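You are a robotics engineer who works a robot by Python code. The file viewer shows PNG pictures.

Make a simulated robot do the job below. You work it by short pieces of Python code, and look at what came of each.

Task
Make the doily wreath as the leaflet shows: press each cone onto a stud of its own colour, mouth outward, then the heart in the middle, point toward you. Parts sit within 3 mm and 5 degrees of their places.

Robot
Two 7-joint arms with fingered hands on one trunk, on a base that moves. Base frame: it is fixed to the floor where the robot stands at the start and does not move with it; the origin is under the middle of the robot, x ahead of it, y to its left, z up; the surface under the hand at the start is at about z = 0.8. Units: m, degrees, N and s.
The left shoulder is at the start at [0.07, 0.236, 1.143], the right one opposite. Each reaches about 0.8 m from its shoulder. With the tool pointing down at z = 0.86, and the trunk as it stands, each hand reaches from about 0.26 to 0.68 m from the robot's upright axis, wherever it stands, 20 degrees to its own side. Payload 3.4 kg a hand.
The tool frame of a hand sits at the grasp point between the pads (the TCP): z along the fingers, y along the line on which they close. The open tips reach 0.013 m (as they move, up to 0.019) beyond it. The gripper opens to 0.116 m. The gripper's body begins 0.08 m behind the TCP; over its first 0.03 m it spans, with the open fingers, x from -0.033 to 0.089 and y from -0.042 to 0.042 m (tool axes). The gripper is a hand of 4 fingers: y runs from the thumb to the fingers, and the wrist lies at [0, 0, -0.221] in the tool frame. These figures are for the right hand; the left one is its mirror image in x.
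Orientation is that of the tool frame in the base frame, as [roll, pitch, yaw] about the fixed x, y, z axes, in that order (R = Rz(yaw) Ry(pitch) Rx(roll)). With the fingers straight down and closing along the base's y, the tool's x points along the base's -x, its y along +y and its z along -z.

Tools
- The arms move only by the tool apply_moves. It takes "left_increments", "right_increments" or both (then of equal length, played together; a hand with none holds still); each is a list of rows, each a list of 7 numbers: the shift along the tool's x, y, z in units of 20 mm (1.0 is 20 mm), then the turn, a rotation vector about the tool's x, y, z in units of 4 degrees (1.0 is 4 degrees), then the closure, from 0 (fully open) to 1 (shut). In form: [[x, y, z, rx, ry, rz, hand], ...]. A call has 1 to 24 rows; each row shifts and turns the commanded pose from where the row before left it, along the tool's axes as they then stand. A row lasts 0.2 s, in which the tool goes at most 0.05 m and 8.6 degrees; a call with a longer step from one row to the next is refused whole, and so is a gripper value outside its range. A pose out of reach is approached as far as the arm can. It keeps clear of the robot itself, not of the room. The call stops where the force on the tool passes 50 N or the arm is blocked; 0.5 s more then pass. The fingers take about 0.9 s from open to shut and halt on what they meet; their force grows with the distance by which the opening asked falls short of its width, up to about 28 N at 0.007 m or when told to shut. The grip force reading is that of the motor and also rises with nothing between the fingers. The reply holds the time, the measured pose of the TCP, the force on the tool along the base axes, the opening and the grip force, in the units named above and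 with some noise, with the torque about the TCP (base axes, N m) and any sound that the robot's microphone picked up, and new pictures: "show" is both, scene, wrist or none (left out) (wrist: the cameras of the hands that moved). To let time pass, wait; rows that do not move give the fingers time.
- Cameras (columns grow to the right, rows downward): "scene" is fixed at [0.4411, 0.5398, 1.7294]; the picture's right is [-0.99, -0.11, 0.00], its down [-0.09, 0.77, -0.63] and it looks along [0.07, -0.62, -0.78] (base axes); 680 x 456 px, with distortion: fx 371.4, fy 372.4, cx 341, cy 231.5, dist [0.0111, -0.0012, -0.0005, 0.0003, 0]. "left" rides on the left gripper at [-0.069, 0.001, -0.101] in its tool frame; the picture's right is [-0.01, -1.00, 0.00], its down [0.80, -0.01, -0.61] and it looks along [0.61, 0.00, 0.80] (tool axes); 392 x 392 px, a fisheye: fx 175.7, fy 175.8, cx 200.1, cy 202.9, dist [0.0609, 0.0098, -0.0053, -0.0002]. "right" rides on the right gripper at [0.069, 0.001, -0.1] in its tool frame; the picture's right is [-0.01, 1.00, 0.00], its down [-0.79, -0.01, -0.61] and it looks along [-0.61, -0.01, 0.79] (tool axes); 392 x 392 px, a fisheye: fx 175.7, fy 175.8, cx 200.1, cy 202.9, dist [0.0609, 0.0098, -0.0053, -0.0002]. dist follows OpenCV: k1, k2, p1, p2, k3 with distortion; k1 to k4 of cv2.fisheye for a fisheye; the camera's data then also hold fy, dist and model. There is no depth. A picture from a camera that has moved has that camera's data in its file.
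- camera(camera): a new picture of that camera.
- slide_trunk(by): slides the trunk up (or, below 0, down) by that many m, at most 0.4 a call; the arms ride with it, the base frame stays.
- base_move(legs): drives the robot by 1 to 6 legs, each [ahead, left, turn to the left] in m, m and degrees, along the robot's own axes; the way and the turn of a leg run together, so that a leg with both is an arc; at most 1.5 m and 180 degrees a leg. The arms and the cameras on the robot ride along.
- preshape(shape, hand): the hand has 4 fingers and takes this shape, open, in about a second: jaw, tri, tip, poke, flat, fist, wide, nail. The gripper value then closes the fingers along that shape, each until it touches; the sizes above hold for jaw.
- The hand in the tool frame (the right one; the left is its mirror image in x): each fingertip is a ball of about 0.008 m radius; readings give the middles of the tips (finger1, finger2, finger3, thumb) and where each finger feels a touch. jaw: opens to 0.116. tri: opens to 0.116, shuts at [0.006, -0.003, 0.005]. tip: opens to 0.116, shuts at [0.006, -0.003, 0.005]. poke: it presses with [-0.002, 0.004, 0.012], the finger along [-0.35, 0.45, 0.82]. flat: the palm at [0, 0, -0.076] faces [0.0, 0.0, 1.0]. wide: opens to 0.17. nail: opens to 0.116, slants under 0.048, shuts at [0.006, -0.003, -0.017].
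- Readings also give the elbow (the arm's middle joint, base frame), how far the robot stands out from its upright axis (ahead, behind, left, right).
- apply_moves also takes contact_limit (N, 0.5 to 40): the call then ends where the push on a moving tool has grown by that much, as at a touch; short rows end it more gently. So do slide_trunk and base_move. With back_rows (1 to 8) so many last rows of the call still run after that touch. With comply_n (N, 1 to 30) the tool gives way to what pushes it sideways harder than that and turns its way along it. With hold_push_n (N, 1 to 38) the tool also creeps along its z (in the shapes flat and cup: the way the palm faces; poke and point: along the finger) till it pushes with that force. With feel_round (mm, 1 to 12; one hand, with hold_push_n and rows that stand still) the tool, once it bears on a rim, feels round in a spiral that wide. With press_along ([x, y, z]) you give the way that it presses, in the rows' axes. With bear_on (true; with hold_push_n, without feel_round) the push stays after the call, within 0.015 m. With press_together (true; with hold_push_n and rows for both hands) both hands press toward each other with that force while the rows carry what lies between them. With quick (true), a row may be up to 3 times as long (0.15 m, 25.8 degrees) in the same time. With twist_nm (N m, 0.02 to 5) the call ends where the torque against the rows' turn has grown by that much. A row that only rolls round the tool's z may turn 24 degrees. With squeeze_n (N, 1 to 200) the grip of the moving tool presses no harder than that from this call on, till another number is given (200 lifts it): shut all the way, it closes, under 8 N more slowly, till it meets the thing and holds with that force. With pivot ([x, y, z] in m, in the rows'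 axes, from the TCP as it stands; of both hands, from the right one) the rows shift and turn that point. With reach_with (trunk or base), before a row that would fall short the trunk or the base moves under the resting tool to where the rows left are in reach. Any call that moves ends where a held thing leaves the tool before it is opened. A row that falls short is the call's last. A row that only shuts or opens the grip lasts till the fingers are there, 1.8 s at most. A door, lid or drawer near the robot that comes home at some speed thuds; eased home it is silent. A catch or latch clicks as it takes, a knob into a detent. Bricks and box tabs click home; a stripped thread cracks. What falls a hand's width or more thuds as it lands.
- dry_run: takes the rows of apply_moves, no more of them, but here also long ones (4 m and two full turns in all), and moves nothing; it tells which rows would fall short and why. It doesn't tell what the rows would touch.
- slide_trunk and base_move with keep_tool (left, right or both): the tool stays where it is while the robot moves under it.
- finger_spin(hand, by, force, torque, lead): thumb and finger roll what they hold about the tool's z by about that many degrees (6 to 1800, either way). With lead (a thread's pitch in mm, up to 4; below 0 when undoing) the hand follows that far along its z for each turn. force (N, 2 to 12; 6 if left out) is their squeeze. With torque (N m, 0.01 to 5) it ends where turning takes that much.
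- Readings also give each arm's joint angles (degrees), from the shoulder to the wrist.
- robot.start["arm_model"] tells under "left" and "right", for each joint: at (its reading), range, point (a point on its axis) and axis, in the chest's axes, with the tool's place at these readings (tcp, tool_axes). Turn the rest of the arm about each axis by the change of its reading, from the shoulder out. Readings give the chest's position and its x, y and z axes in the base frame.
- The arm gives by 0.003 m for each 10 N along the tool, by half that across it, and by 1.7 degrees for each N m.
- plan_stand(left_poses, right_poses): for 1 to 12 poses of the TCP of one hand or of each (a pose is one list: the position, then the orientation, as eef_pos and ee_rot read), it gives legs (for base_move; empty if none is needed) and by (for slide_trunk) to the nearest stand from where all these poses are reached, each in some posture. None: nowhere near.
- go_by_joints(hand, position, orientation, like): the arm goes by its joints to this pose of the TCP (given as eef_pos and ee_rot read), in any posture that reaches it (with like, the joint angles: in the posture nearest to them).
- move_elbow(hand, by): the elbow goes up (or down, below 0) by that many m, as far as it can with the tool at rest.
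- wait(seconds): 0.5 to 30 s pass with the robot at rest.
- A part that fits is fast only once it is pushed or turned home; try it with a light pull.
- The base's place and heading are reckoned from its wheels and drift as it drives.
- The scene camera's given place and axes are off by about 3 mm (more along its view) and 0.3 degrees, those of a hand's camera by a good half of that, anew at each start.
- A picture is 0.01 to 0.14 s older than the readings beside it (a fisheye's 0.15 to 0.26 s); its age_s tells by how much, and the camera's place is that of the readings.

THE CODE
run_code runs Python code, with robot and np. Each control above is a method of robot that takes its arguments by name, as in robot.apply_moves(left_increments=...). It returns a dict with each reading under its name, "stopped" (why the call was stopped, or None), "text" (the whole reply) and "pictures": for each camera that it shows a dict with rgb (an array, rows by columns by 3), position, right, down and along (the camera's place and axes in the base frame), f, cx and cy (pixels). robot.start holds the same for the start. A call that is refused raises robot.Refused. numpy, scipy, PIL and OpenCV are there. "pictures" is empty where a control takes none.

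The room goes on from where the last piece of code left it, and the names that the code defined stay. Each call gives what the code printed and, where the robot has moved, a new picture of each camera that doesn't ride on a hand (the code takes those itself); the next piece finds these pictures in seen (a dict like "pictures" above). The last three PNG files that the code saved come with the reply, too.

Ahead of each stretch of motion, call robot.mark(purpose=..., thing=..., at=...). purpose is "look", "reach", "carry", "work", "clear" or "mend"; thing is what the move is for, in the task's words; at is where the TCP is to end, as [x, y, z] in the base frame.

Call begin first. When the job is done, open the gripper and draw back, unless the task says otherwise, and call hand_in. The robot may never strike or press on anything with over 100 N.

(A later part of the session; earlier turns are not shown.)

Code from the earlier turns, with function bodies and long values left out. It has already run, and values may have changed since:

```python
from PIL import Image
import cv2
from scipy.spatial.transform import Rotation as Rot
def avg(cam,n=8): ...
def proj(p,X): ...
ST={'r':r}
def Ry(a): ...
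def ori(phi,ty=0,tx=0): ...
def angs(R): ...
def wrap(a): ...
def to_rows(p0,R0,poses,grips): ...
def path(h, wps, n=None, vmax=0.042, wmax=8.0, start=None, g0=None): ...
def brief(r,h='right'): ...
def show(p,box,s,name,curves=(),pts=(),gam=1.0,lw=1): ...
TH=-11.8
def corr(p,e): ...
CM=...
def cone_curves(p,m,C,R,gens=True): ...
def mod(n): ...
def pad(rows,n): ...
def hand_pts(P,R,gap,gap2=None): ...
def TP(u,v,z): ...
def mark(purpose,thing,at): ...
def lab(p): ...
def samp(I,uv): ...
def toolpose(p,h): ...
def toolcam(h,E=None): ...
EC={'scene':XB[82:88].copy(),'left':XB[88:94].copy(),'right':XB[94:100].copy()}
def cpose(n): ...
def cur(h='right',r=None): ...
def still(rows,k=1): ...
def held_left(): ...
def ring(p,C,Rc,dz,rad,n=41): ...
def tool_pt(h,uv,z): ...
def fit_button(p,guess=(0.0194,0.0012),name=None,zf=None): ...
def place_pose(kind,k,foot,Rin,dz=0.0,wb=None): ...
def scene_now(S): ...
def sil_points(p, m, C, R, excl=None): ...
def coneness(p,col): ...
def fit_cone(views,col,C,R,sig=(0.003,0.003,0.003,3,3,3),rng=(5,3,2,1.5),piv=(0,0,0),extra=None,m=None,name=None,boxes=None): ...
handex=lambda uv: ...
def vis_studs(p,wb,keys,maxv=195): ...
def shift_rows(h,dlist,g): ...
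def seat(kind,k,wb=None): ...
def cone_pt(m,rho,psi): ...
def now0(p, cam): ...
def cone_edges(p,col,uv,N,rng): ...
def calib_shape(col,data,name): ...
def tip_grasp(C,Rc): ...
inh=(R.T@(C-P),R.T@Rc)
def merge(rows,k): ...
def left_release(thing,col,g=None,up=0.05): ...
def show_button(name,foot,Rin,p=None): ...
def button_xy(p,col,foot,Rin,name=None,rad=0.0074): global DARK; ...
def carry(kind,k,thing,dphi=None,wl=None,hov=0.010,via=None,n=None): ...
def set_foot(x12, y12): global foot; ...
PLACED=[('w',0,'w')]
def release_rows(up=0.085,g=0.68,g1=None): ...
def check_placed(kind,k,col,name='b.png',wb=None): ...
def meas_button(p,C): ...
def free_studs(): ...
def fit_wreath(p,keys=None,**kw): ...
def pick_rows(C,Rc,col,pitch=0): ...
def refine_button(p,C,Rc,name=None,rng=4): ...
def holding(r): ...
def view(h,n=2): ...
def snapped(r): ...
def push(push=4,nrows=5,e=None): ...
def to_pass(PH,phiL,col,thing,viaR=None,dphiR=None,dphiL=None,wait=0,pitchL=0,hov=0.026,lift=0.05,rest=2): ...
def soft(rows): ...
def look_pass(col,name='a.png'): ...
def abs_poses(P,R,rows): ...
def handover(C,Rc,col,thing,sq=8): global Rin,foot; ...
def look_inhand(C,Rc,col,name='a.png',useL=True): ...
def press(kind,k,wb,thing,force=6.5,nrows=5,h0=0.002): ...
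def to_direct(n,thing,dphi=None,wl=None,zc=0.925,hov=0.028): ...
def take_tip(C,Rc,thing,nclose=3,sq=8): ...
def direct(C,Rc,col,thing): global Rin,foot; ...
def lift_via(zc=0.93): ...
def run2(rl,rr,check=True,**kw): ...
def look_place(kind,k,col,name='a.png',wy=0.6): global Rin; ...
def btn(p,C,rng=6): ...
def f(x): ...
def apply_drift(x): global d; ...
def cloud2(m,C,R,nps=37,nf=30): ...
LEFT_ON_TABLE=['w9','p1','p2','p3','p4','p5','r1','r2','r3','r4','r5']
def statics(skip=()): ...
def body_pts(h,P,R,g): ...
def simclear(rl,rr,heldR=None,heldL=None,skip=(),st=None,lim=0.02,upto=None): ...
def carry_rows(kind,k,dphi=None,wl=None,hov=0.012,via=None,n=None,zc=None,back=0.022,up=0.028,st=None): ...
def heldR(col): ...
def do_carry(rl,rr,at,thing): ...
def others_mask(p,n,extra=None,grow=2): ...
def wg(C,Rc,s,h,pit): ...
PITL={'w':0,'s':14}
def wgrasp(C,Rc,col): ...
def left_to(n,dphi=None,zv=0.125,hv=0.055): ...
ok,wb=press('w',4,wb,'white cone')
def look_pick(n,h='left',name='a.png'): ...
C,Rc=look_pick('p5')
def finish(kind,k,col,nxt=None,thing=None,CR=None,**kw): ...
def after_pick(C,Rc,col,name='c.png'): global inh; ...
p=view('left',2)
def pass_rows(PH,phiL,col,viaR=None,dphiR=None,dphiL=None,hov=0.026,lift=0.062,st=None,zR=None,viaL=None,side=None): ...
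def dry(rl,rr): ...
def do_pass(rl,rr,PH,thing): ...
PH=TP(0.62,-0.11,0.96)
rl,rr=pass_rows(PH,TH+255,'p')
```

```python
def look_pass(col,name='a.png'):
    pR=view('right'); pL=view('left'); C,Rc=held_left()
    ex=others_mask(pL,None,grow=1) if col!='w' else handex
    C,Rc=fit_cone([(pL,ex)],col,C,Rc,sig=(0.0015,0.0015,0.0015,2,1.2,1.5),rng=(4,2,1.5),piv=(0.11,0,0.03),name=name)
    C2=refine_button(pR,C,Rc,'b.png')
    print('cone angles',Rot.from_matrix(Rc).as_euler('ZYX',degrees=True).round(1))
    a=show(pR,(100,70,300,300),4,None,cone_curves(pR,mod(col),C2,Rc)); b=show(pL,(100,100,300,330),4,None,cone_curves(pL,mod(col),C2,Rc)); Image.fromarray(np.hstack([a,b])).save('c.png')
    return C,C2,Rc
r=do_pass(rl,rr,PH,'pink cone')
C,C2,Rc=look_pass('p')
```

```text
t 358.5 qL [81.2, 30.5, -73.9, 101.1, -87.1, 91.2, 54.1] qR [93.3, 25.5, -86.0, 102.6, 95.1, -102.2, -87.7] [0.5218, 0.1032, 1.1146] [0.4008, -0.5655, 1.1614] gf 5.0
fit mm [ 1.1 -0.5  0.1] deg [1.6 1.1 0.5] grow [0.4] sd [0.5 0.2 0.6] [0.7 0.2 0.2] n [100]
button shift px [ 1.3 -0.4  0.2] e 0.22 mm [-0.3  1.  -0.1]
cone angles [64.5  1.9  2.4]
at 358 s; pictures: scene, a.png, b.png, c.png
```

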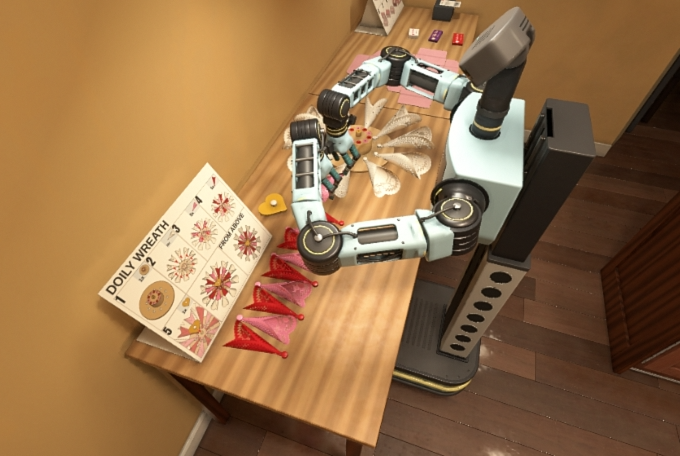

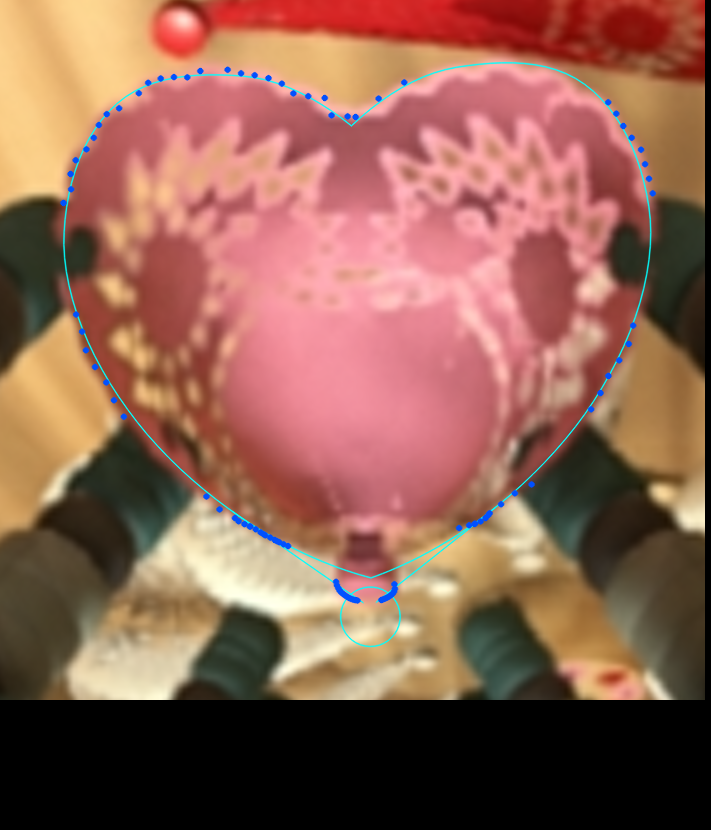

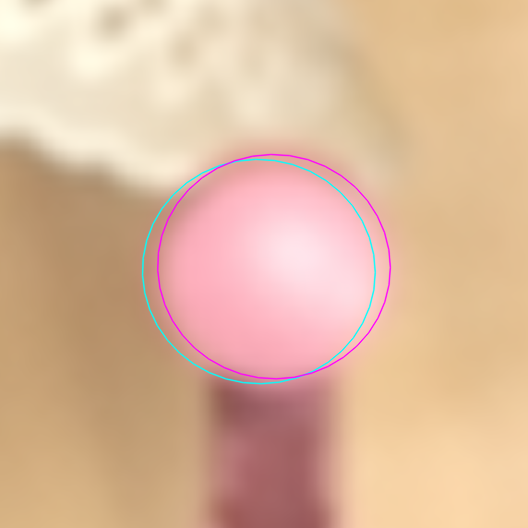

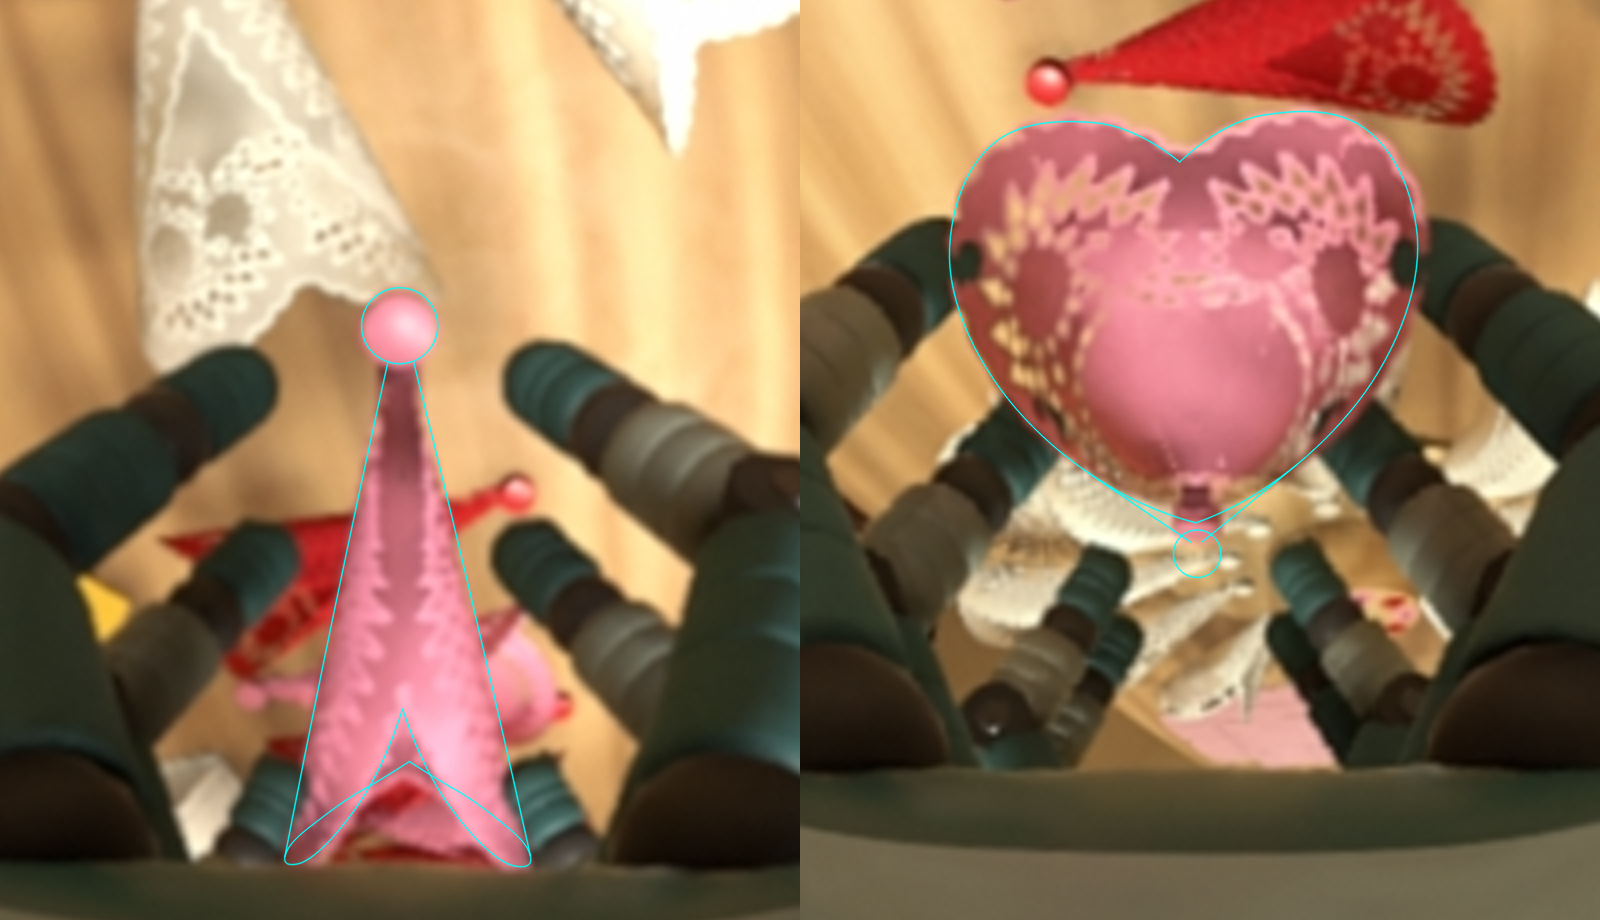

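```python
pR=view('right',6); pL=view('left',6); PASS_PICS=(pR,pL)
def btn_cloud(C,Rc):
    t=np.linspace(0,2*np.pi,48,endpoint=False)
    pr=[(0.008,-0.004),(0.008,-0.001),(0.0077,0.001),(0.0068,0.0026),(0.005,0.0034),(0.0025,0.0038)]
    return C+np.vstack([np.c_[r_*np.cos(t),r_*np.sin(t),np.full(48,z)] for r_,z in pr])@Rc.T
def btn_outline(p,C,Rc,n=41):
    uv=proj(p,btn_cloud(C,Rc)); h=cv2.convexHull(uv.astype(np.float32))[:,0].astype(float); h=np.r_[h,h[:1]]
    s_=np.r_[0,np.cumsum(np.linalg.norm(np.diff(h,axis=0),axis=1))]; t=np.linspace(0,s_[-1],n); return np.c_[np.interp(t,s_,h[:,0]),np.interp(t,s_,h[:,1])]
exL=others_mask(pL,None,grow=1); ub=proj(pL,C2)[0]
exL2=lambda uv:exL(uv)|(np.hypot(*(uv-ub).T)<17)
exR=others_mask(pR,None,grow=1)
uR=proj(pR,C2+Rc@[0,0,0.003])[0]
C3,R3=fit_cone([(pL,exL2),(pR,exR)],'p',C2,Rc,sig=(0.002,0.002,0.002,2,3,1.5),rng=(4,3,2,1.5),piv=(0.11,0,0.03),extra=lambda Cn,Rn:(proj(pR,Cn+Rn@[0,0,0.003])[0]-uR)/0.3,name='a.png')
print((Rc.T@(C3-C2)*1e3).round(1),Rot.from_matrix(R3).as_euler('ZYX',degrees=True).round(1))
a=show(pL,(175,210,225,255),14,None,[btn_outline(pL,C3,R3),(btn_outline(pL,C2,Rc),(255,0,255))]); b=show(pL,(175,210,225,255),14,None)
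Image.fromarray(np.hstack([a,b])).save('b.png')
```

```text
fit mm [ 0.  -0.7 -0.2] deg [-0.4 -3.1 -0.4] grow [-0.1 -0.3] sd [0.2 0.2 0.3] [0.8 0.6 0.2] n [71, 16]
[ 1.8 -0.3 -6.2] [64.  -1.2  2. ]
at 358 s; pictures: a.png, b.png
```

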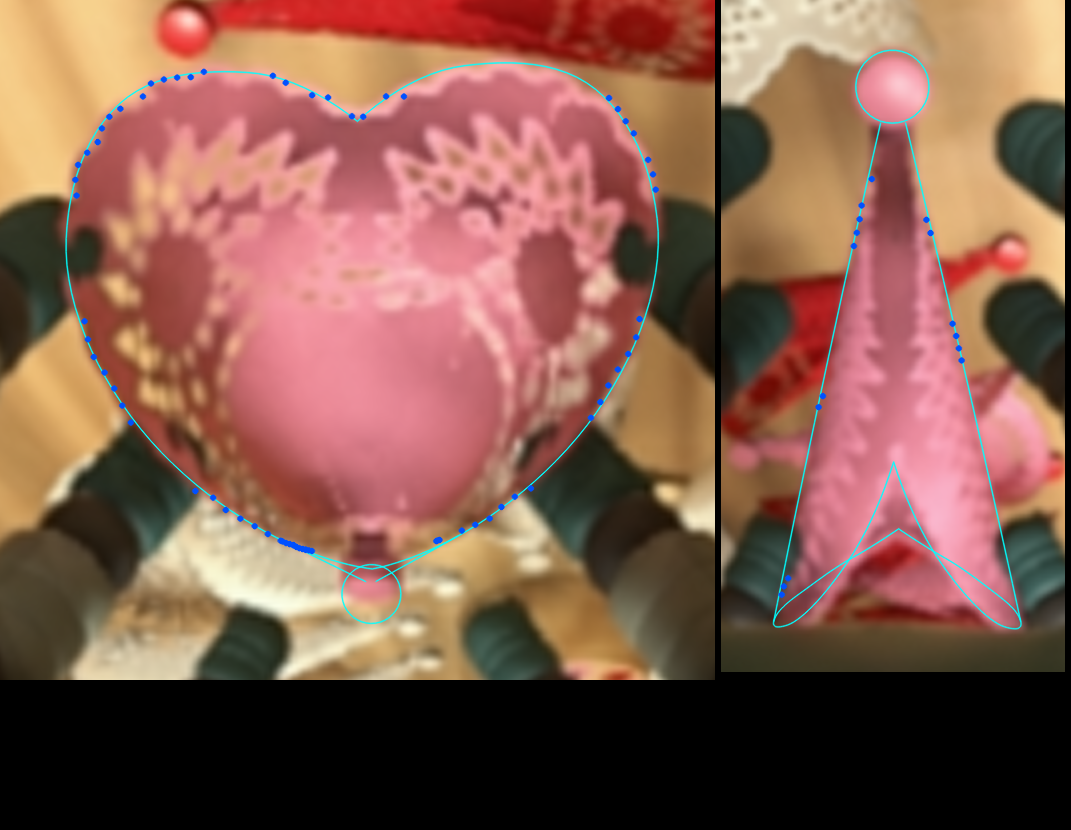

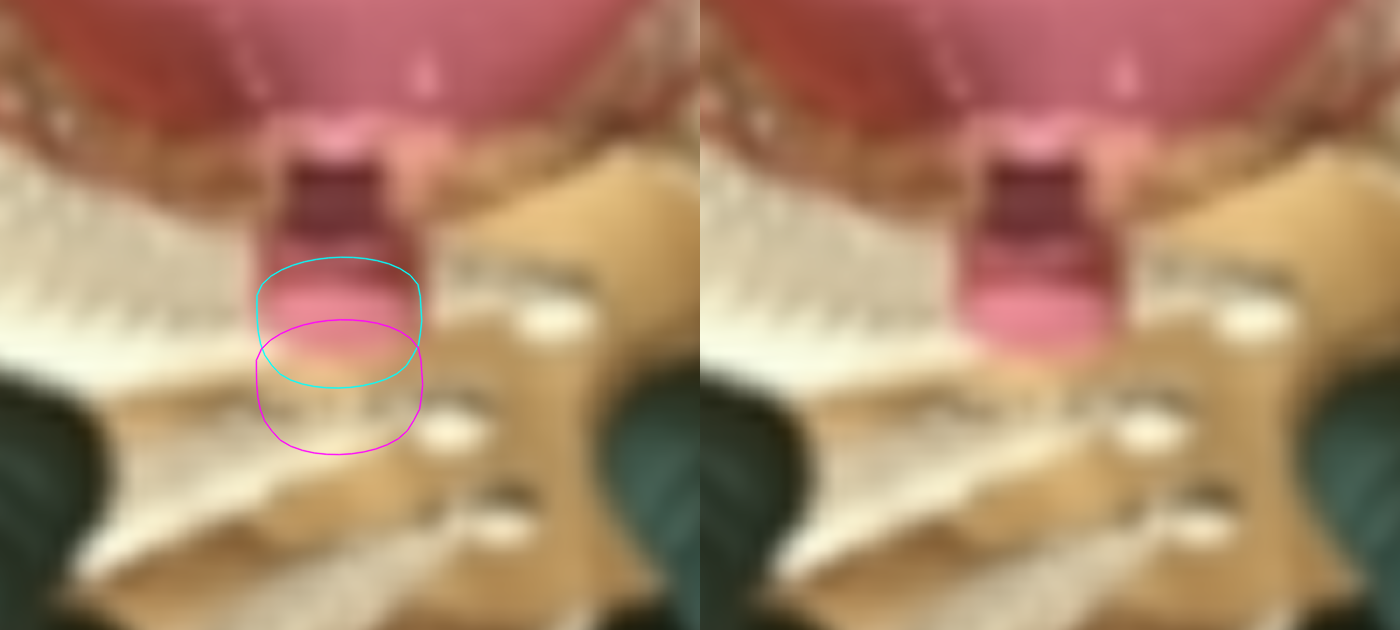

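```python
def btn_left(p,C,Rc,col,rng=(7,3,2)):
    o=btn_outline(p,C,Rc,61)[:-1]; tg=np.roll(o,-1,0)-np.roll(o,1,0); n=np.c_[tg[:,1],-tg[:,0]]; n/=np.linalg.norm(n,axis=1)[:,None]
    if (n*(o-o.mean(0))).sum()<0: n=-n
    k=n[:,1]>0.05; o,n=o[k],n[k]; cn=coneness(p,col); best=None
    for dy in np.arange(-rng[0],rng[0]+.01,0.25):
        for dx in np.arange(-3,3.01,0.25):
            q=o+[dx,dy]; sc=np.minimum((samp(cn,q-0.9*n)-samp(cn,q+0.9*n))[...,0],25).mean()
            if best is None or sc>best[0]: best=(sc,dx,dy)
    return proj(p,C)[0]+best[1:],best
def look_pass(col,name='a.png',pics=None):
    pR,pL=pics or (view('right',3),view('left',3)); C,Rc=held_left(); pv=np.array([0.11,0,0.03])
    uL,b=btn_left(pL,C,Rc,col); print('left button',np.round(b,2))
    exL=others_mask(pL,None,grow=1); exL2=lambda uv:exL(uv)|(np.hypot(*(uv-uL).T)<15)
    C,Rc=fit_cone([(pL,exL2)],col,C,Rc,sig=(0.0015,0.0015,0.0015,2,3,1.5),rng=(4,2,1.5),piv=pv,extra=lambda Cn,Rn:(proj(pL,Cn)[0]-uL)/[0.5,0.25],name=name)
    C2=refine_button(pR,C,Rc,'b.png')
    print('cone angles',Rot.from_matrix(Rc).as_euler('ZYX',degrees=True).round(1))
    u0=uL.round().astype(int); bx=(u0[0]-25,u0[1]-25,u0[0]+25,u0[1]+20)
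    a=show(pR,(130,110,270,290),4,None,cone_curves(pR,mod(col),C2,Rc)); b=show(pL,bx,16,None,[btn_outline(pL,C,Rc)]); Image.fromarray(np.hstack([a,b])).save('c.png')
    return C,C2,Rc
C,C2,Rc=look_pass('p',pics=PASS_PICS); print((C2-C3)*1e3)
Pt,Rt=tip_grasp(C2,Rc); P,R=cur('right'); print('to go',((Pt-P)*1e3).round(1),angs(Rt)-angs(R))
a=body_pts('right',Pt,Rt,0.7); b=body_pts('left',*cur('left'),0.45); print((np.linalg.norm(a[0][:,None]-b[0][None],axis=2)-a[1][:,None]-b[1][None]).min())
```

```text
left button [24.95 -0.25 -5.5 ]
fit mm [ 0.5 -0.4 -0.8] deg [ 1.5 -3.4  0.2] grow [0.] sd [0.5 0.2 0.6] [0.8 0.2 0.3] n [59]
button shift px [0.3 0.4 0.7] e 0.17 mm [0.3 0.2 0.1]
cone angles [64.1 -2.6  2.4]
[ 0.28895881  0.70585215 -3.06568238]
to go [ -0.4   2.  -30.2] [ 0.33392915 -3.47411839 -1.49620982]
0.026599684574998034
at 358 s; pictures: a.png, b.png, c.png
```

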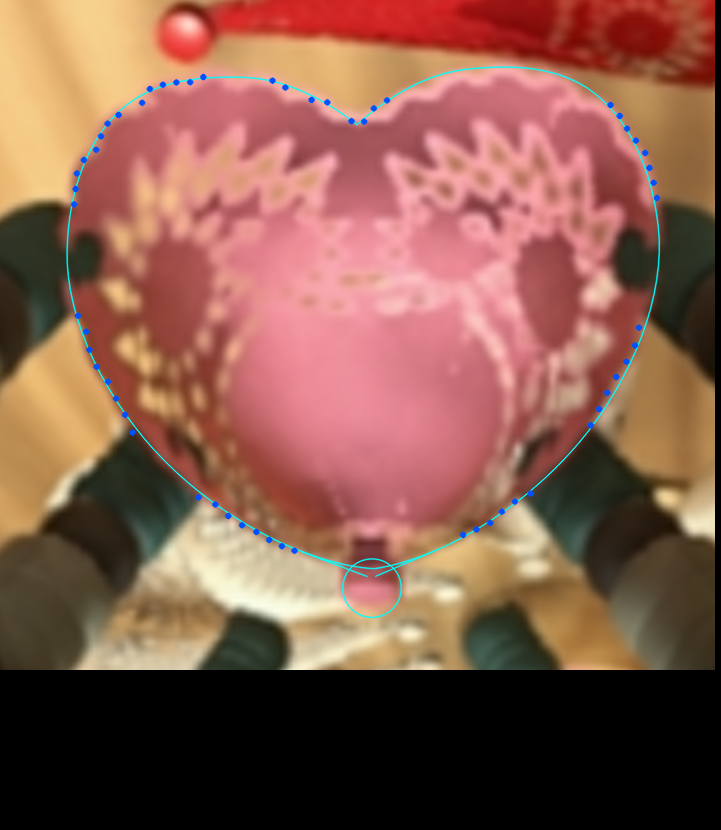

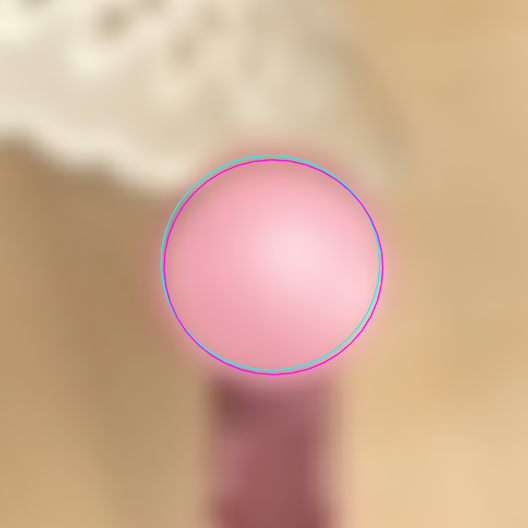

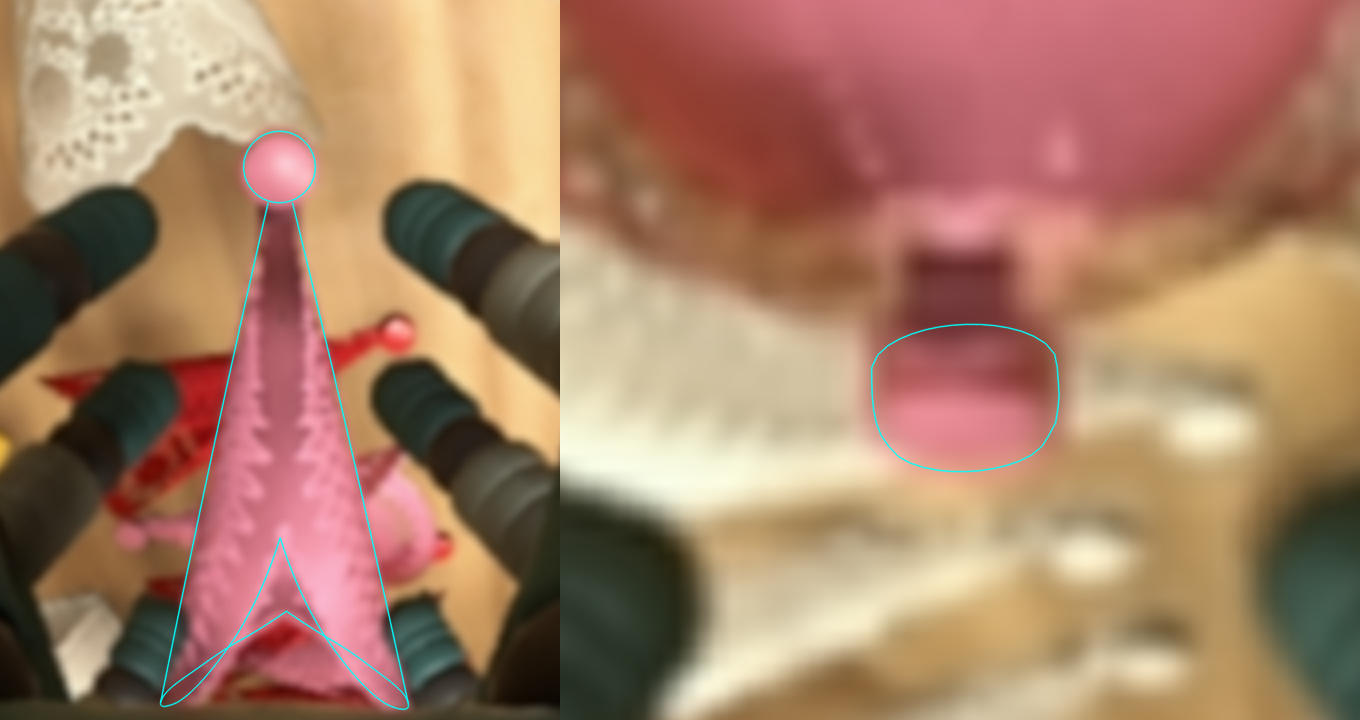

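```python
def seat_rows(deg,n=2):
    P,R=cur('right'); pv=np.array([-0.0195,0,0.004]); Q=P+R@pv; poses=[]
    for i in range(1,n+1): Rn=R@Ry(-deg*i/n); poses.append((Q-Rn@pv,Rn))
    return to_rows(P,R,poses,[1.0]*n)
r=take_tip(C2,Rc,'pink cone'); assert holding(r)
T1R=avg('right',1); T1L=avg('left',1); print(r['left_touch'])
r=run2(None,still(seat_rows(4.5),2),check=False); print(r['right_touch'],r['right_fingertips'],r['right_contact_force'],r['right_ft_torque'],r['left_touch'])
T2R=avg('right',1); T2L=avg('left',1)
u0=proj(corr(T1L,EC['left']),C2)[0].round().astype(int); bx=(u0[0]-25,u0[1]-25,u0[0]+25,u0[1]+25)
top=np.hstack([show(q,bx,12,None,[btn_outline(corr(q,EC['left']),C2,Rc)],gam=0.7) for q in(T1L,T2L)])
bot=np.hstack([show(q,(175,130,225,180),12,None,gam=0.7) for q in(T1R,T2R)])
Image.fromarray(np.vstack([top,bot])).save('a.png')
```

```text
residual [ 0.8 -0.9  0.5] F [0.5, -0.1, -1.1]
STOPPED stopped in row 4 (right hand): the held thing left the tool; the commanded pose is now the measured one
off [ 1.3 -0.7  0.2] gf 7.6 tips [[0.0194, 0.0058, 0.0025], [-0.0187, 0.0167, 0.0048], [-0.0193, -0.0158, 0.0043], [0.0182, -0.0078, 0.0024]] touch [None, [-0.0202, 0.0122, 0.0043], [-0.0202, -0.0104, 0.0032], None] q7 -88.8 F [0.5, 2.1, -0.2]
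[[-0.0196, 0.0373, 0.0042], [0.0163, 0.0266, 0.0056], [0.0155, -0.0262, 0.0067], [-0.0201, -0.0348, 0.0044]]
[[0.0172, 0.0032, 0.0076], [-0.0199, 0.012, 0.0037], [-0.0202, -0.01, 0.0047], [0.0186, -0.0035, 0.0075]] [[0.019, 0.0056, 0.001], [-0.0187, 0.0167, 0.0048], [-0.0189, -0.0157, 0.005], [0.0182, -0.0078, 0.0024]] [1.0, 2.3, -0.3] [-0.18, 0.1, -0.01] [[-0.0205, 0.0373, 0.004], [0.0164, 0.0266, 0.0059], [0.0162, -0.0261, 0.0065], [-0.0195, -0.035, 0.0038]]
at 363 s; pictures: scene, a.png
```

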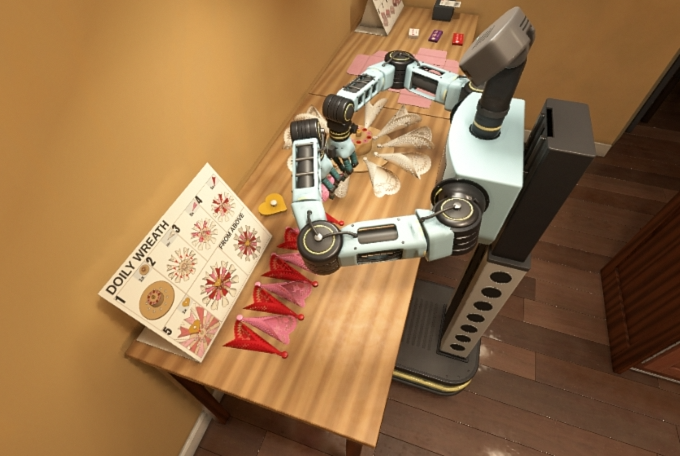

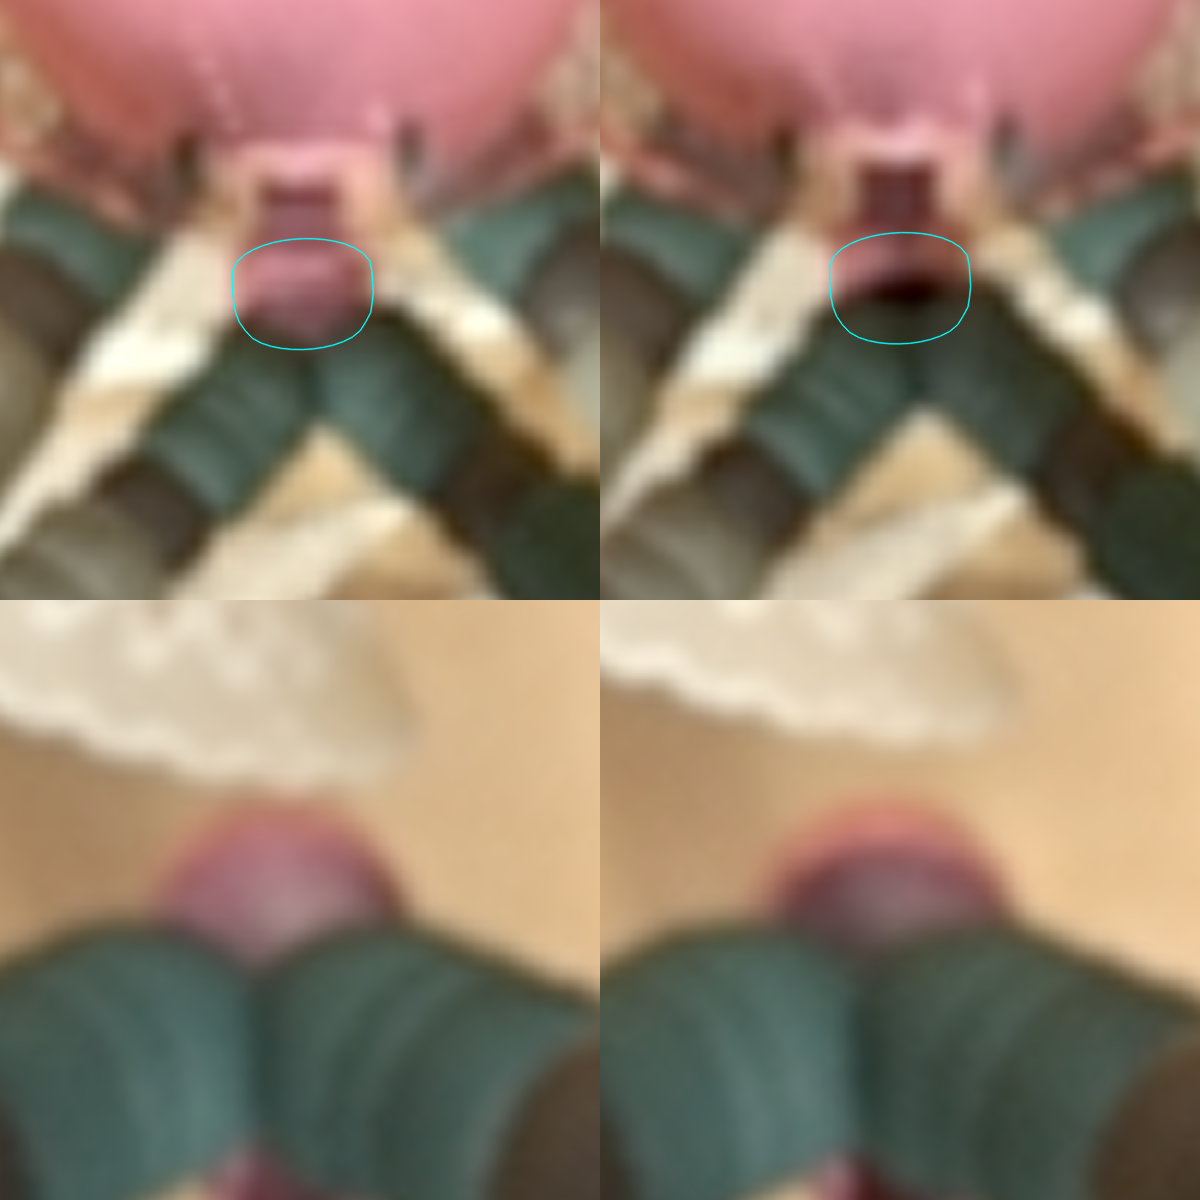

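```python
Pb,Rb=cur('right'); print('hand angles before',angs(Rb).round(1))
r=left_release('pink cone','p',g=0.27,up=0.05); print(r['right_grip_force'],r.get('right_touch'),r['right_fingertips'],r['right_ft_torque'])
T3R=avg('right',2); T3L=avg('left',2)
P,R=toolpose(T3R,'right'); print('hand angles after',angs(R).round(1))
pR,pL=corr(T3R,EC['right']),corr(T3L,EC['left'])
Rc0=R@ori(180,5).T; C0=P+R@np.array([0.0185,0.0008,0.0195])+Rc0@[0,0,0.004]
def fit_inhand(pR,pL,P,R,C0,Rc0,col,name='a.png',sp=3,sz=0.002):
    exL=others_mask(pL,None,grow=1); exR=others_mask(pR,None,grow=1); ub=proj(pL,C0)[0]
    C,Rc=fit_cone([(pR,exR),(pL,lambda uv:exL(uv)|(np.hypot(*(uv-ub).T)<12))],col,C0,Rc0,sig=(0.0015,0.0015,sz,2,sp,1.5),rng=(4,3,2,1.5),name=name)
    ft=R.T@(C+Rc@np.array([0,0,-0.004])-P); Rin=R.T@Rc
    print('foot',ft.round(4),'hand pitch rel. cone',angs(Rc.T@R).round(1)); return ft,Rin
foot,Rin=fit_inhand(pR,pL,P,R,C0,Rc0,'p')
Rc=R@Rin; C=P+R@foot+Rc@[0,0,0.004]
a=show(pR,(130,110,270,290),5,None,cone_curves(pR,mod('p'),C,Rc)); b=show(pL,(130,70,270,250),5,None,cone_curves(pL,mod('p'),C,Rc)); Image.fromarray(np.hstack([a,b])).save('b.png')
```

```text
hand angles before [-115.6    0.2   -2.4]
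7.6 [None, [-0.0192, 0.0121, 0.004], [-0.0192, -0.0101, 0.0039], None] [[0.019, 0.0056, 0.001], [-0.0187, 0.0167, 0.0048], [-0.0189, -0.0157, 0.005], [0.0182, -0.0078, 0.0024]] [0.02, -0.02, -0.04]
hand angles after [-115.8   -0.1   -2.4]
fit mm [-0.8 -2.3  0.2] deg [-1.5 -1.3  0.9] grow [-0.5 -0.5] sd [0.7 0.8 1.4] [1.7 0.5 0.4] n [4, 79]
foot [ 0.0192 -0.0016  0.0193] hand pitch rel. cone [179.3   6.3  -1.5]
at 366 s; pictures: scene, a.png, b.png
```

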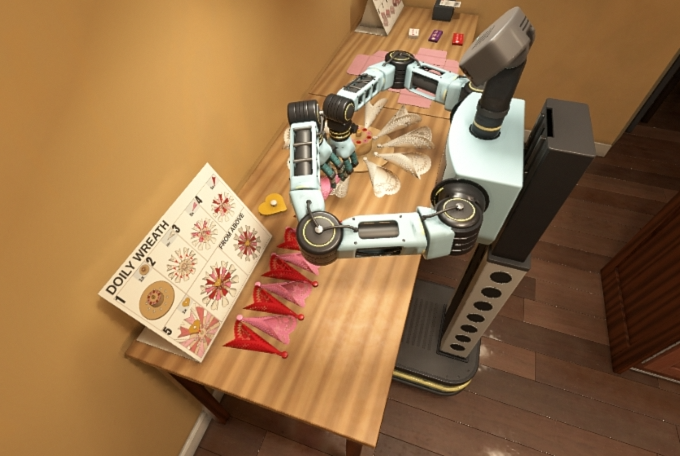

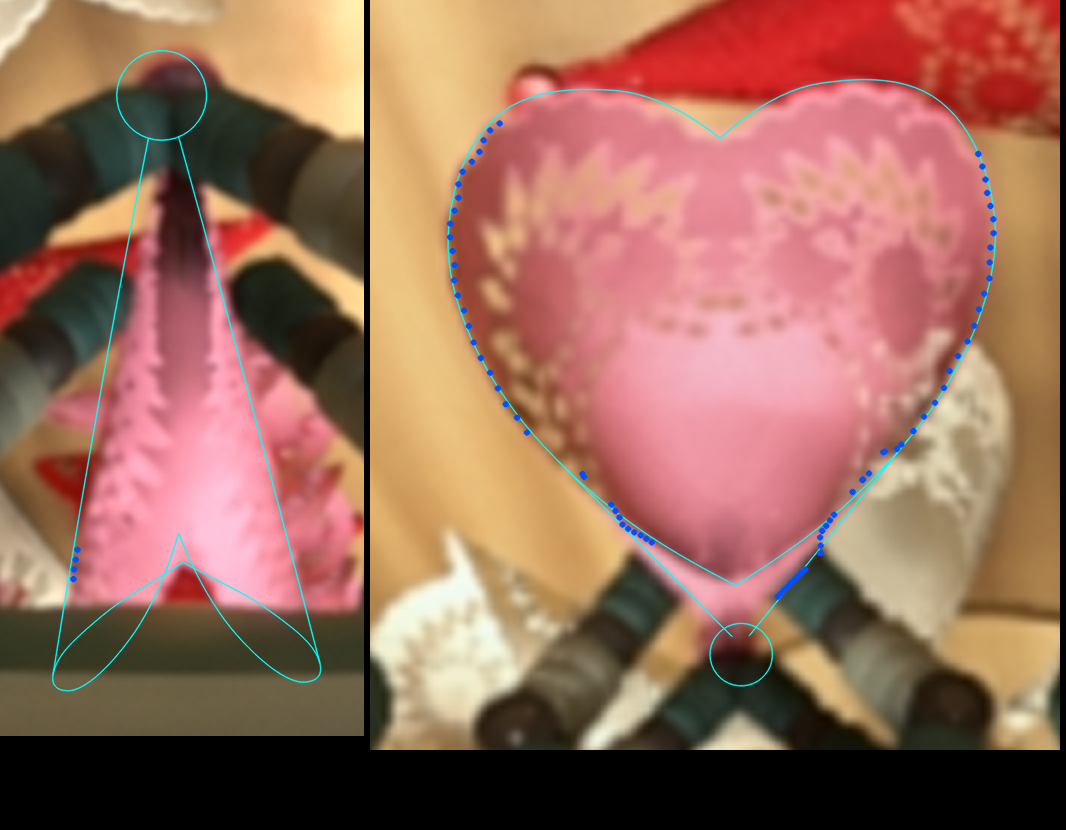

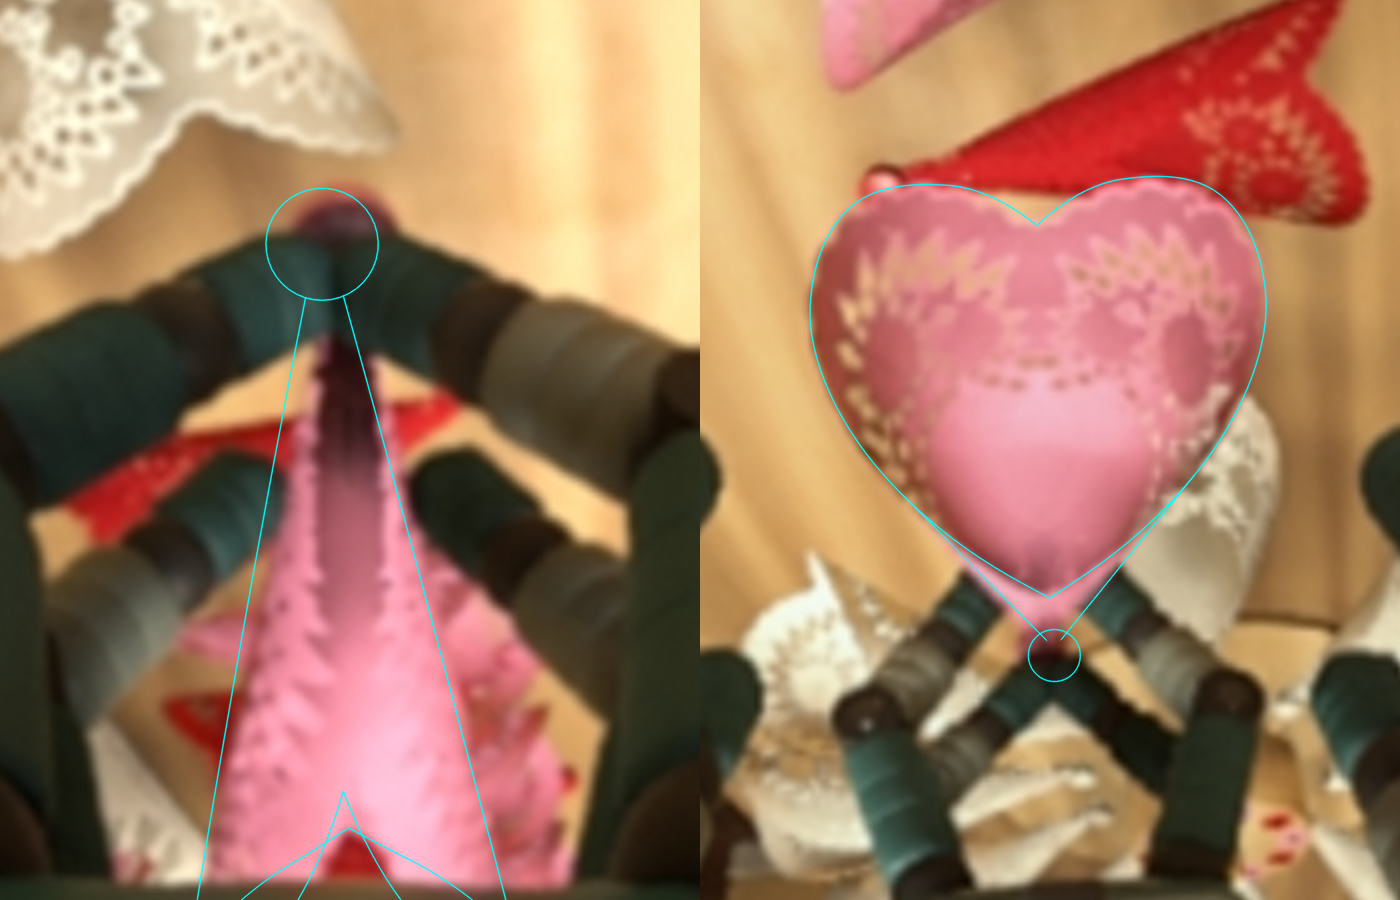

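```python
def finger_mask(p,P,R,gaps=(0.0,0.0165),grow=1.5):
    X,rad=hand_pts(P,R,gaps[0],gaps[1]); uv=proj(p,X); rp=175.7*rad/np.linalg.norm(X-p['position'],axis=1)+grow
    return lambda q:(np.linalg.norm(q[:,None]-uv[None],axis=2)<rp[None]).any(1)
def foot_arc(raw,Rin,foot,col):
    # outer arc of the button as the right camera sees it past the fingertips
    tc=dict(toolcam('right')); tc['rgb']=raw['rgb']; o=ring(tc,foot,Rin,0,0.008,73)[:-1]; c=o.mean(0); n=(o-c)/np.linalg.norm(o-c,axis=1)[:,None]
    k=n[:,1]<-0.42; o,n=o[k],n[k]; L=lab(tc); best=None
    for dy in np.arange(-4,4.01,0.2):
        for dx in np.arange(-5,5.01,0.2):
            q=o+[dx,dy]; sc=np.linalg.norm((samp(L,q-0.7*n)-samp(L,q+0.7*n))*[0.6,1,1],axis=-1).mean()
            if best is None or sc>best[0]: best=(sc,dx,dy)
    o=ring(tc,foot,Rin,0,0.008,121); return ((o[:,0].min()+o[:,0].max())/2+best[1]-175+0.5)*12,(o[:,1].min()+best[2]-135+0.5)*12
def fit_inhand(pR,pL,P,R,C0,Rc0,col,name='a.png',sp=2,sz=0.001):
    exL=others_mask(pL,None,grow=1); exR=others_mask(pR,None,grow=1); ub=proj(pL,C0)[0]; fL=finger_mask(pL,P,R); fR=finger_mask(pR,P,R)
    C,Rc=fit_cone([(pR,lambda uv:exR(uv)|fR(uv)|(uv[:,1]>278)),(pL,lambda uv:exL(uv)|fL(uv)|(np.hypot(*(uv-ub).T)<8))],col,C0,Rc0,sig=(0.0006,0.0005,sz,1.5,sp,1.5),rng=(4,3,2,1.5),name=name)
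    ft=R.T@(C+Rc@np.array([0,0,-0.004])-P); Rin=R.T@Rc
    print('foot',ft.round(4),'hand pitch rel. cone',angs(Rc.T@R).round(1)); return ft,Rin
Rin=ori(180,6.2).T; foot=np.array([0.0185,0.0008,0.0205]); xy=foot_arc(T3R,Rin,foot,'p'); print(xy); set_foot(*xy)
foot,Rin=fit_inhand(pR,pL,P,R,P+R@foot+R@Rin@[0,0,0.004],R@Rin,'p')
Rc=R@Rin; C=P+R@foot+Rc@[0,0,0.004]
a=show(pR,(130,110,270,290),5,None,cone_curves(pR,mod('p'),C,Rc)); b=show(pL,(130,70,270,250),5,None,cone_curves(pL,mod('p'),C,Rc)); Image.fromarray(np.hstack([a,b])).save('b.png')
rl,rr,at=carry_rows('u',7,wl=left_to('p4'),zc=0.935); b=simclear(rl,rr,heldR=heldR('p')); dry(rl,rr)
```

```text
(np.float64(298.85227249852755), np.float64(177.85512232591532))
foot [0.0163 0.0024 0.0205]
fit mm [-0.7 -0.4 -0.4] deg [-0.2 -1.6 -0.4] grow [ 0.1 -1.2] sd [0.5 0.4 0.9] [1.3 0.4 0.3] n [5, 70]
foot [0.0168 0.0021 0.021 ] hand pitch rel. cone [-179.6    7.8   -0.2]
rows 17 clearances mm: {'rightcone/drum': (14, 8.7)}
every row is in reach
at 366 s; pictures: scene, a.png, b.png
```

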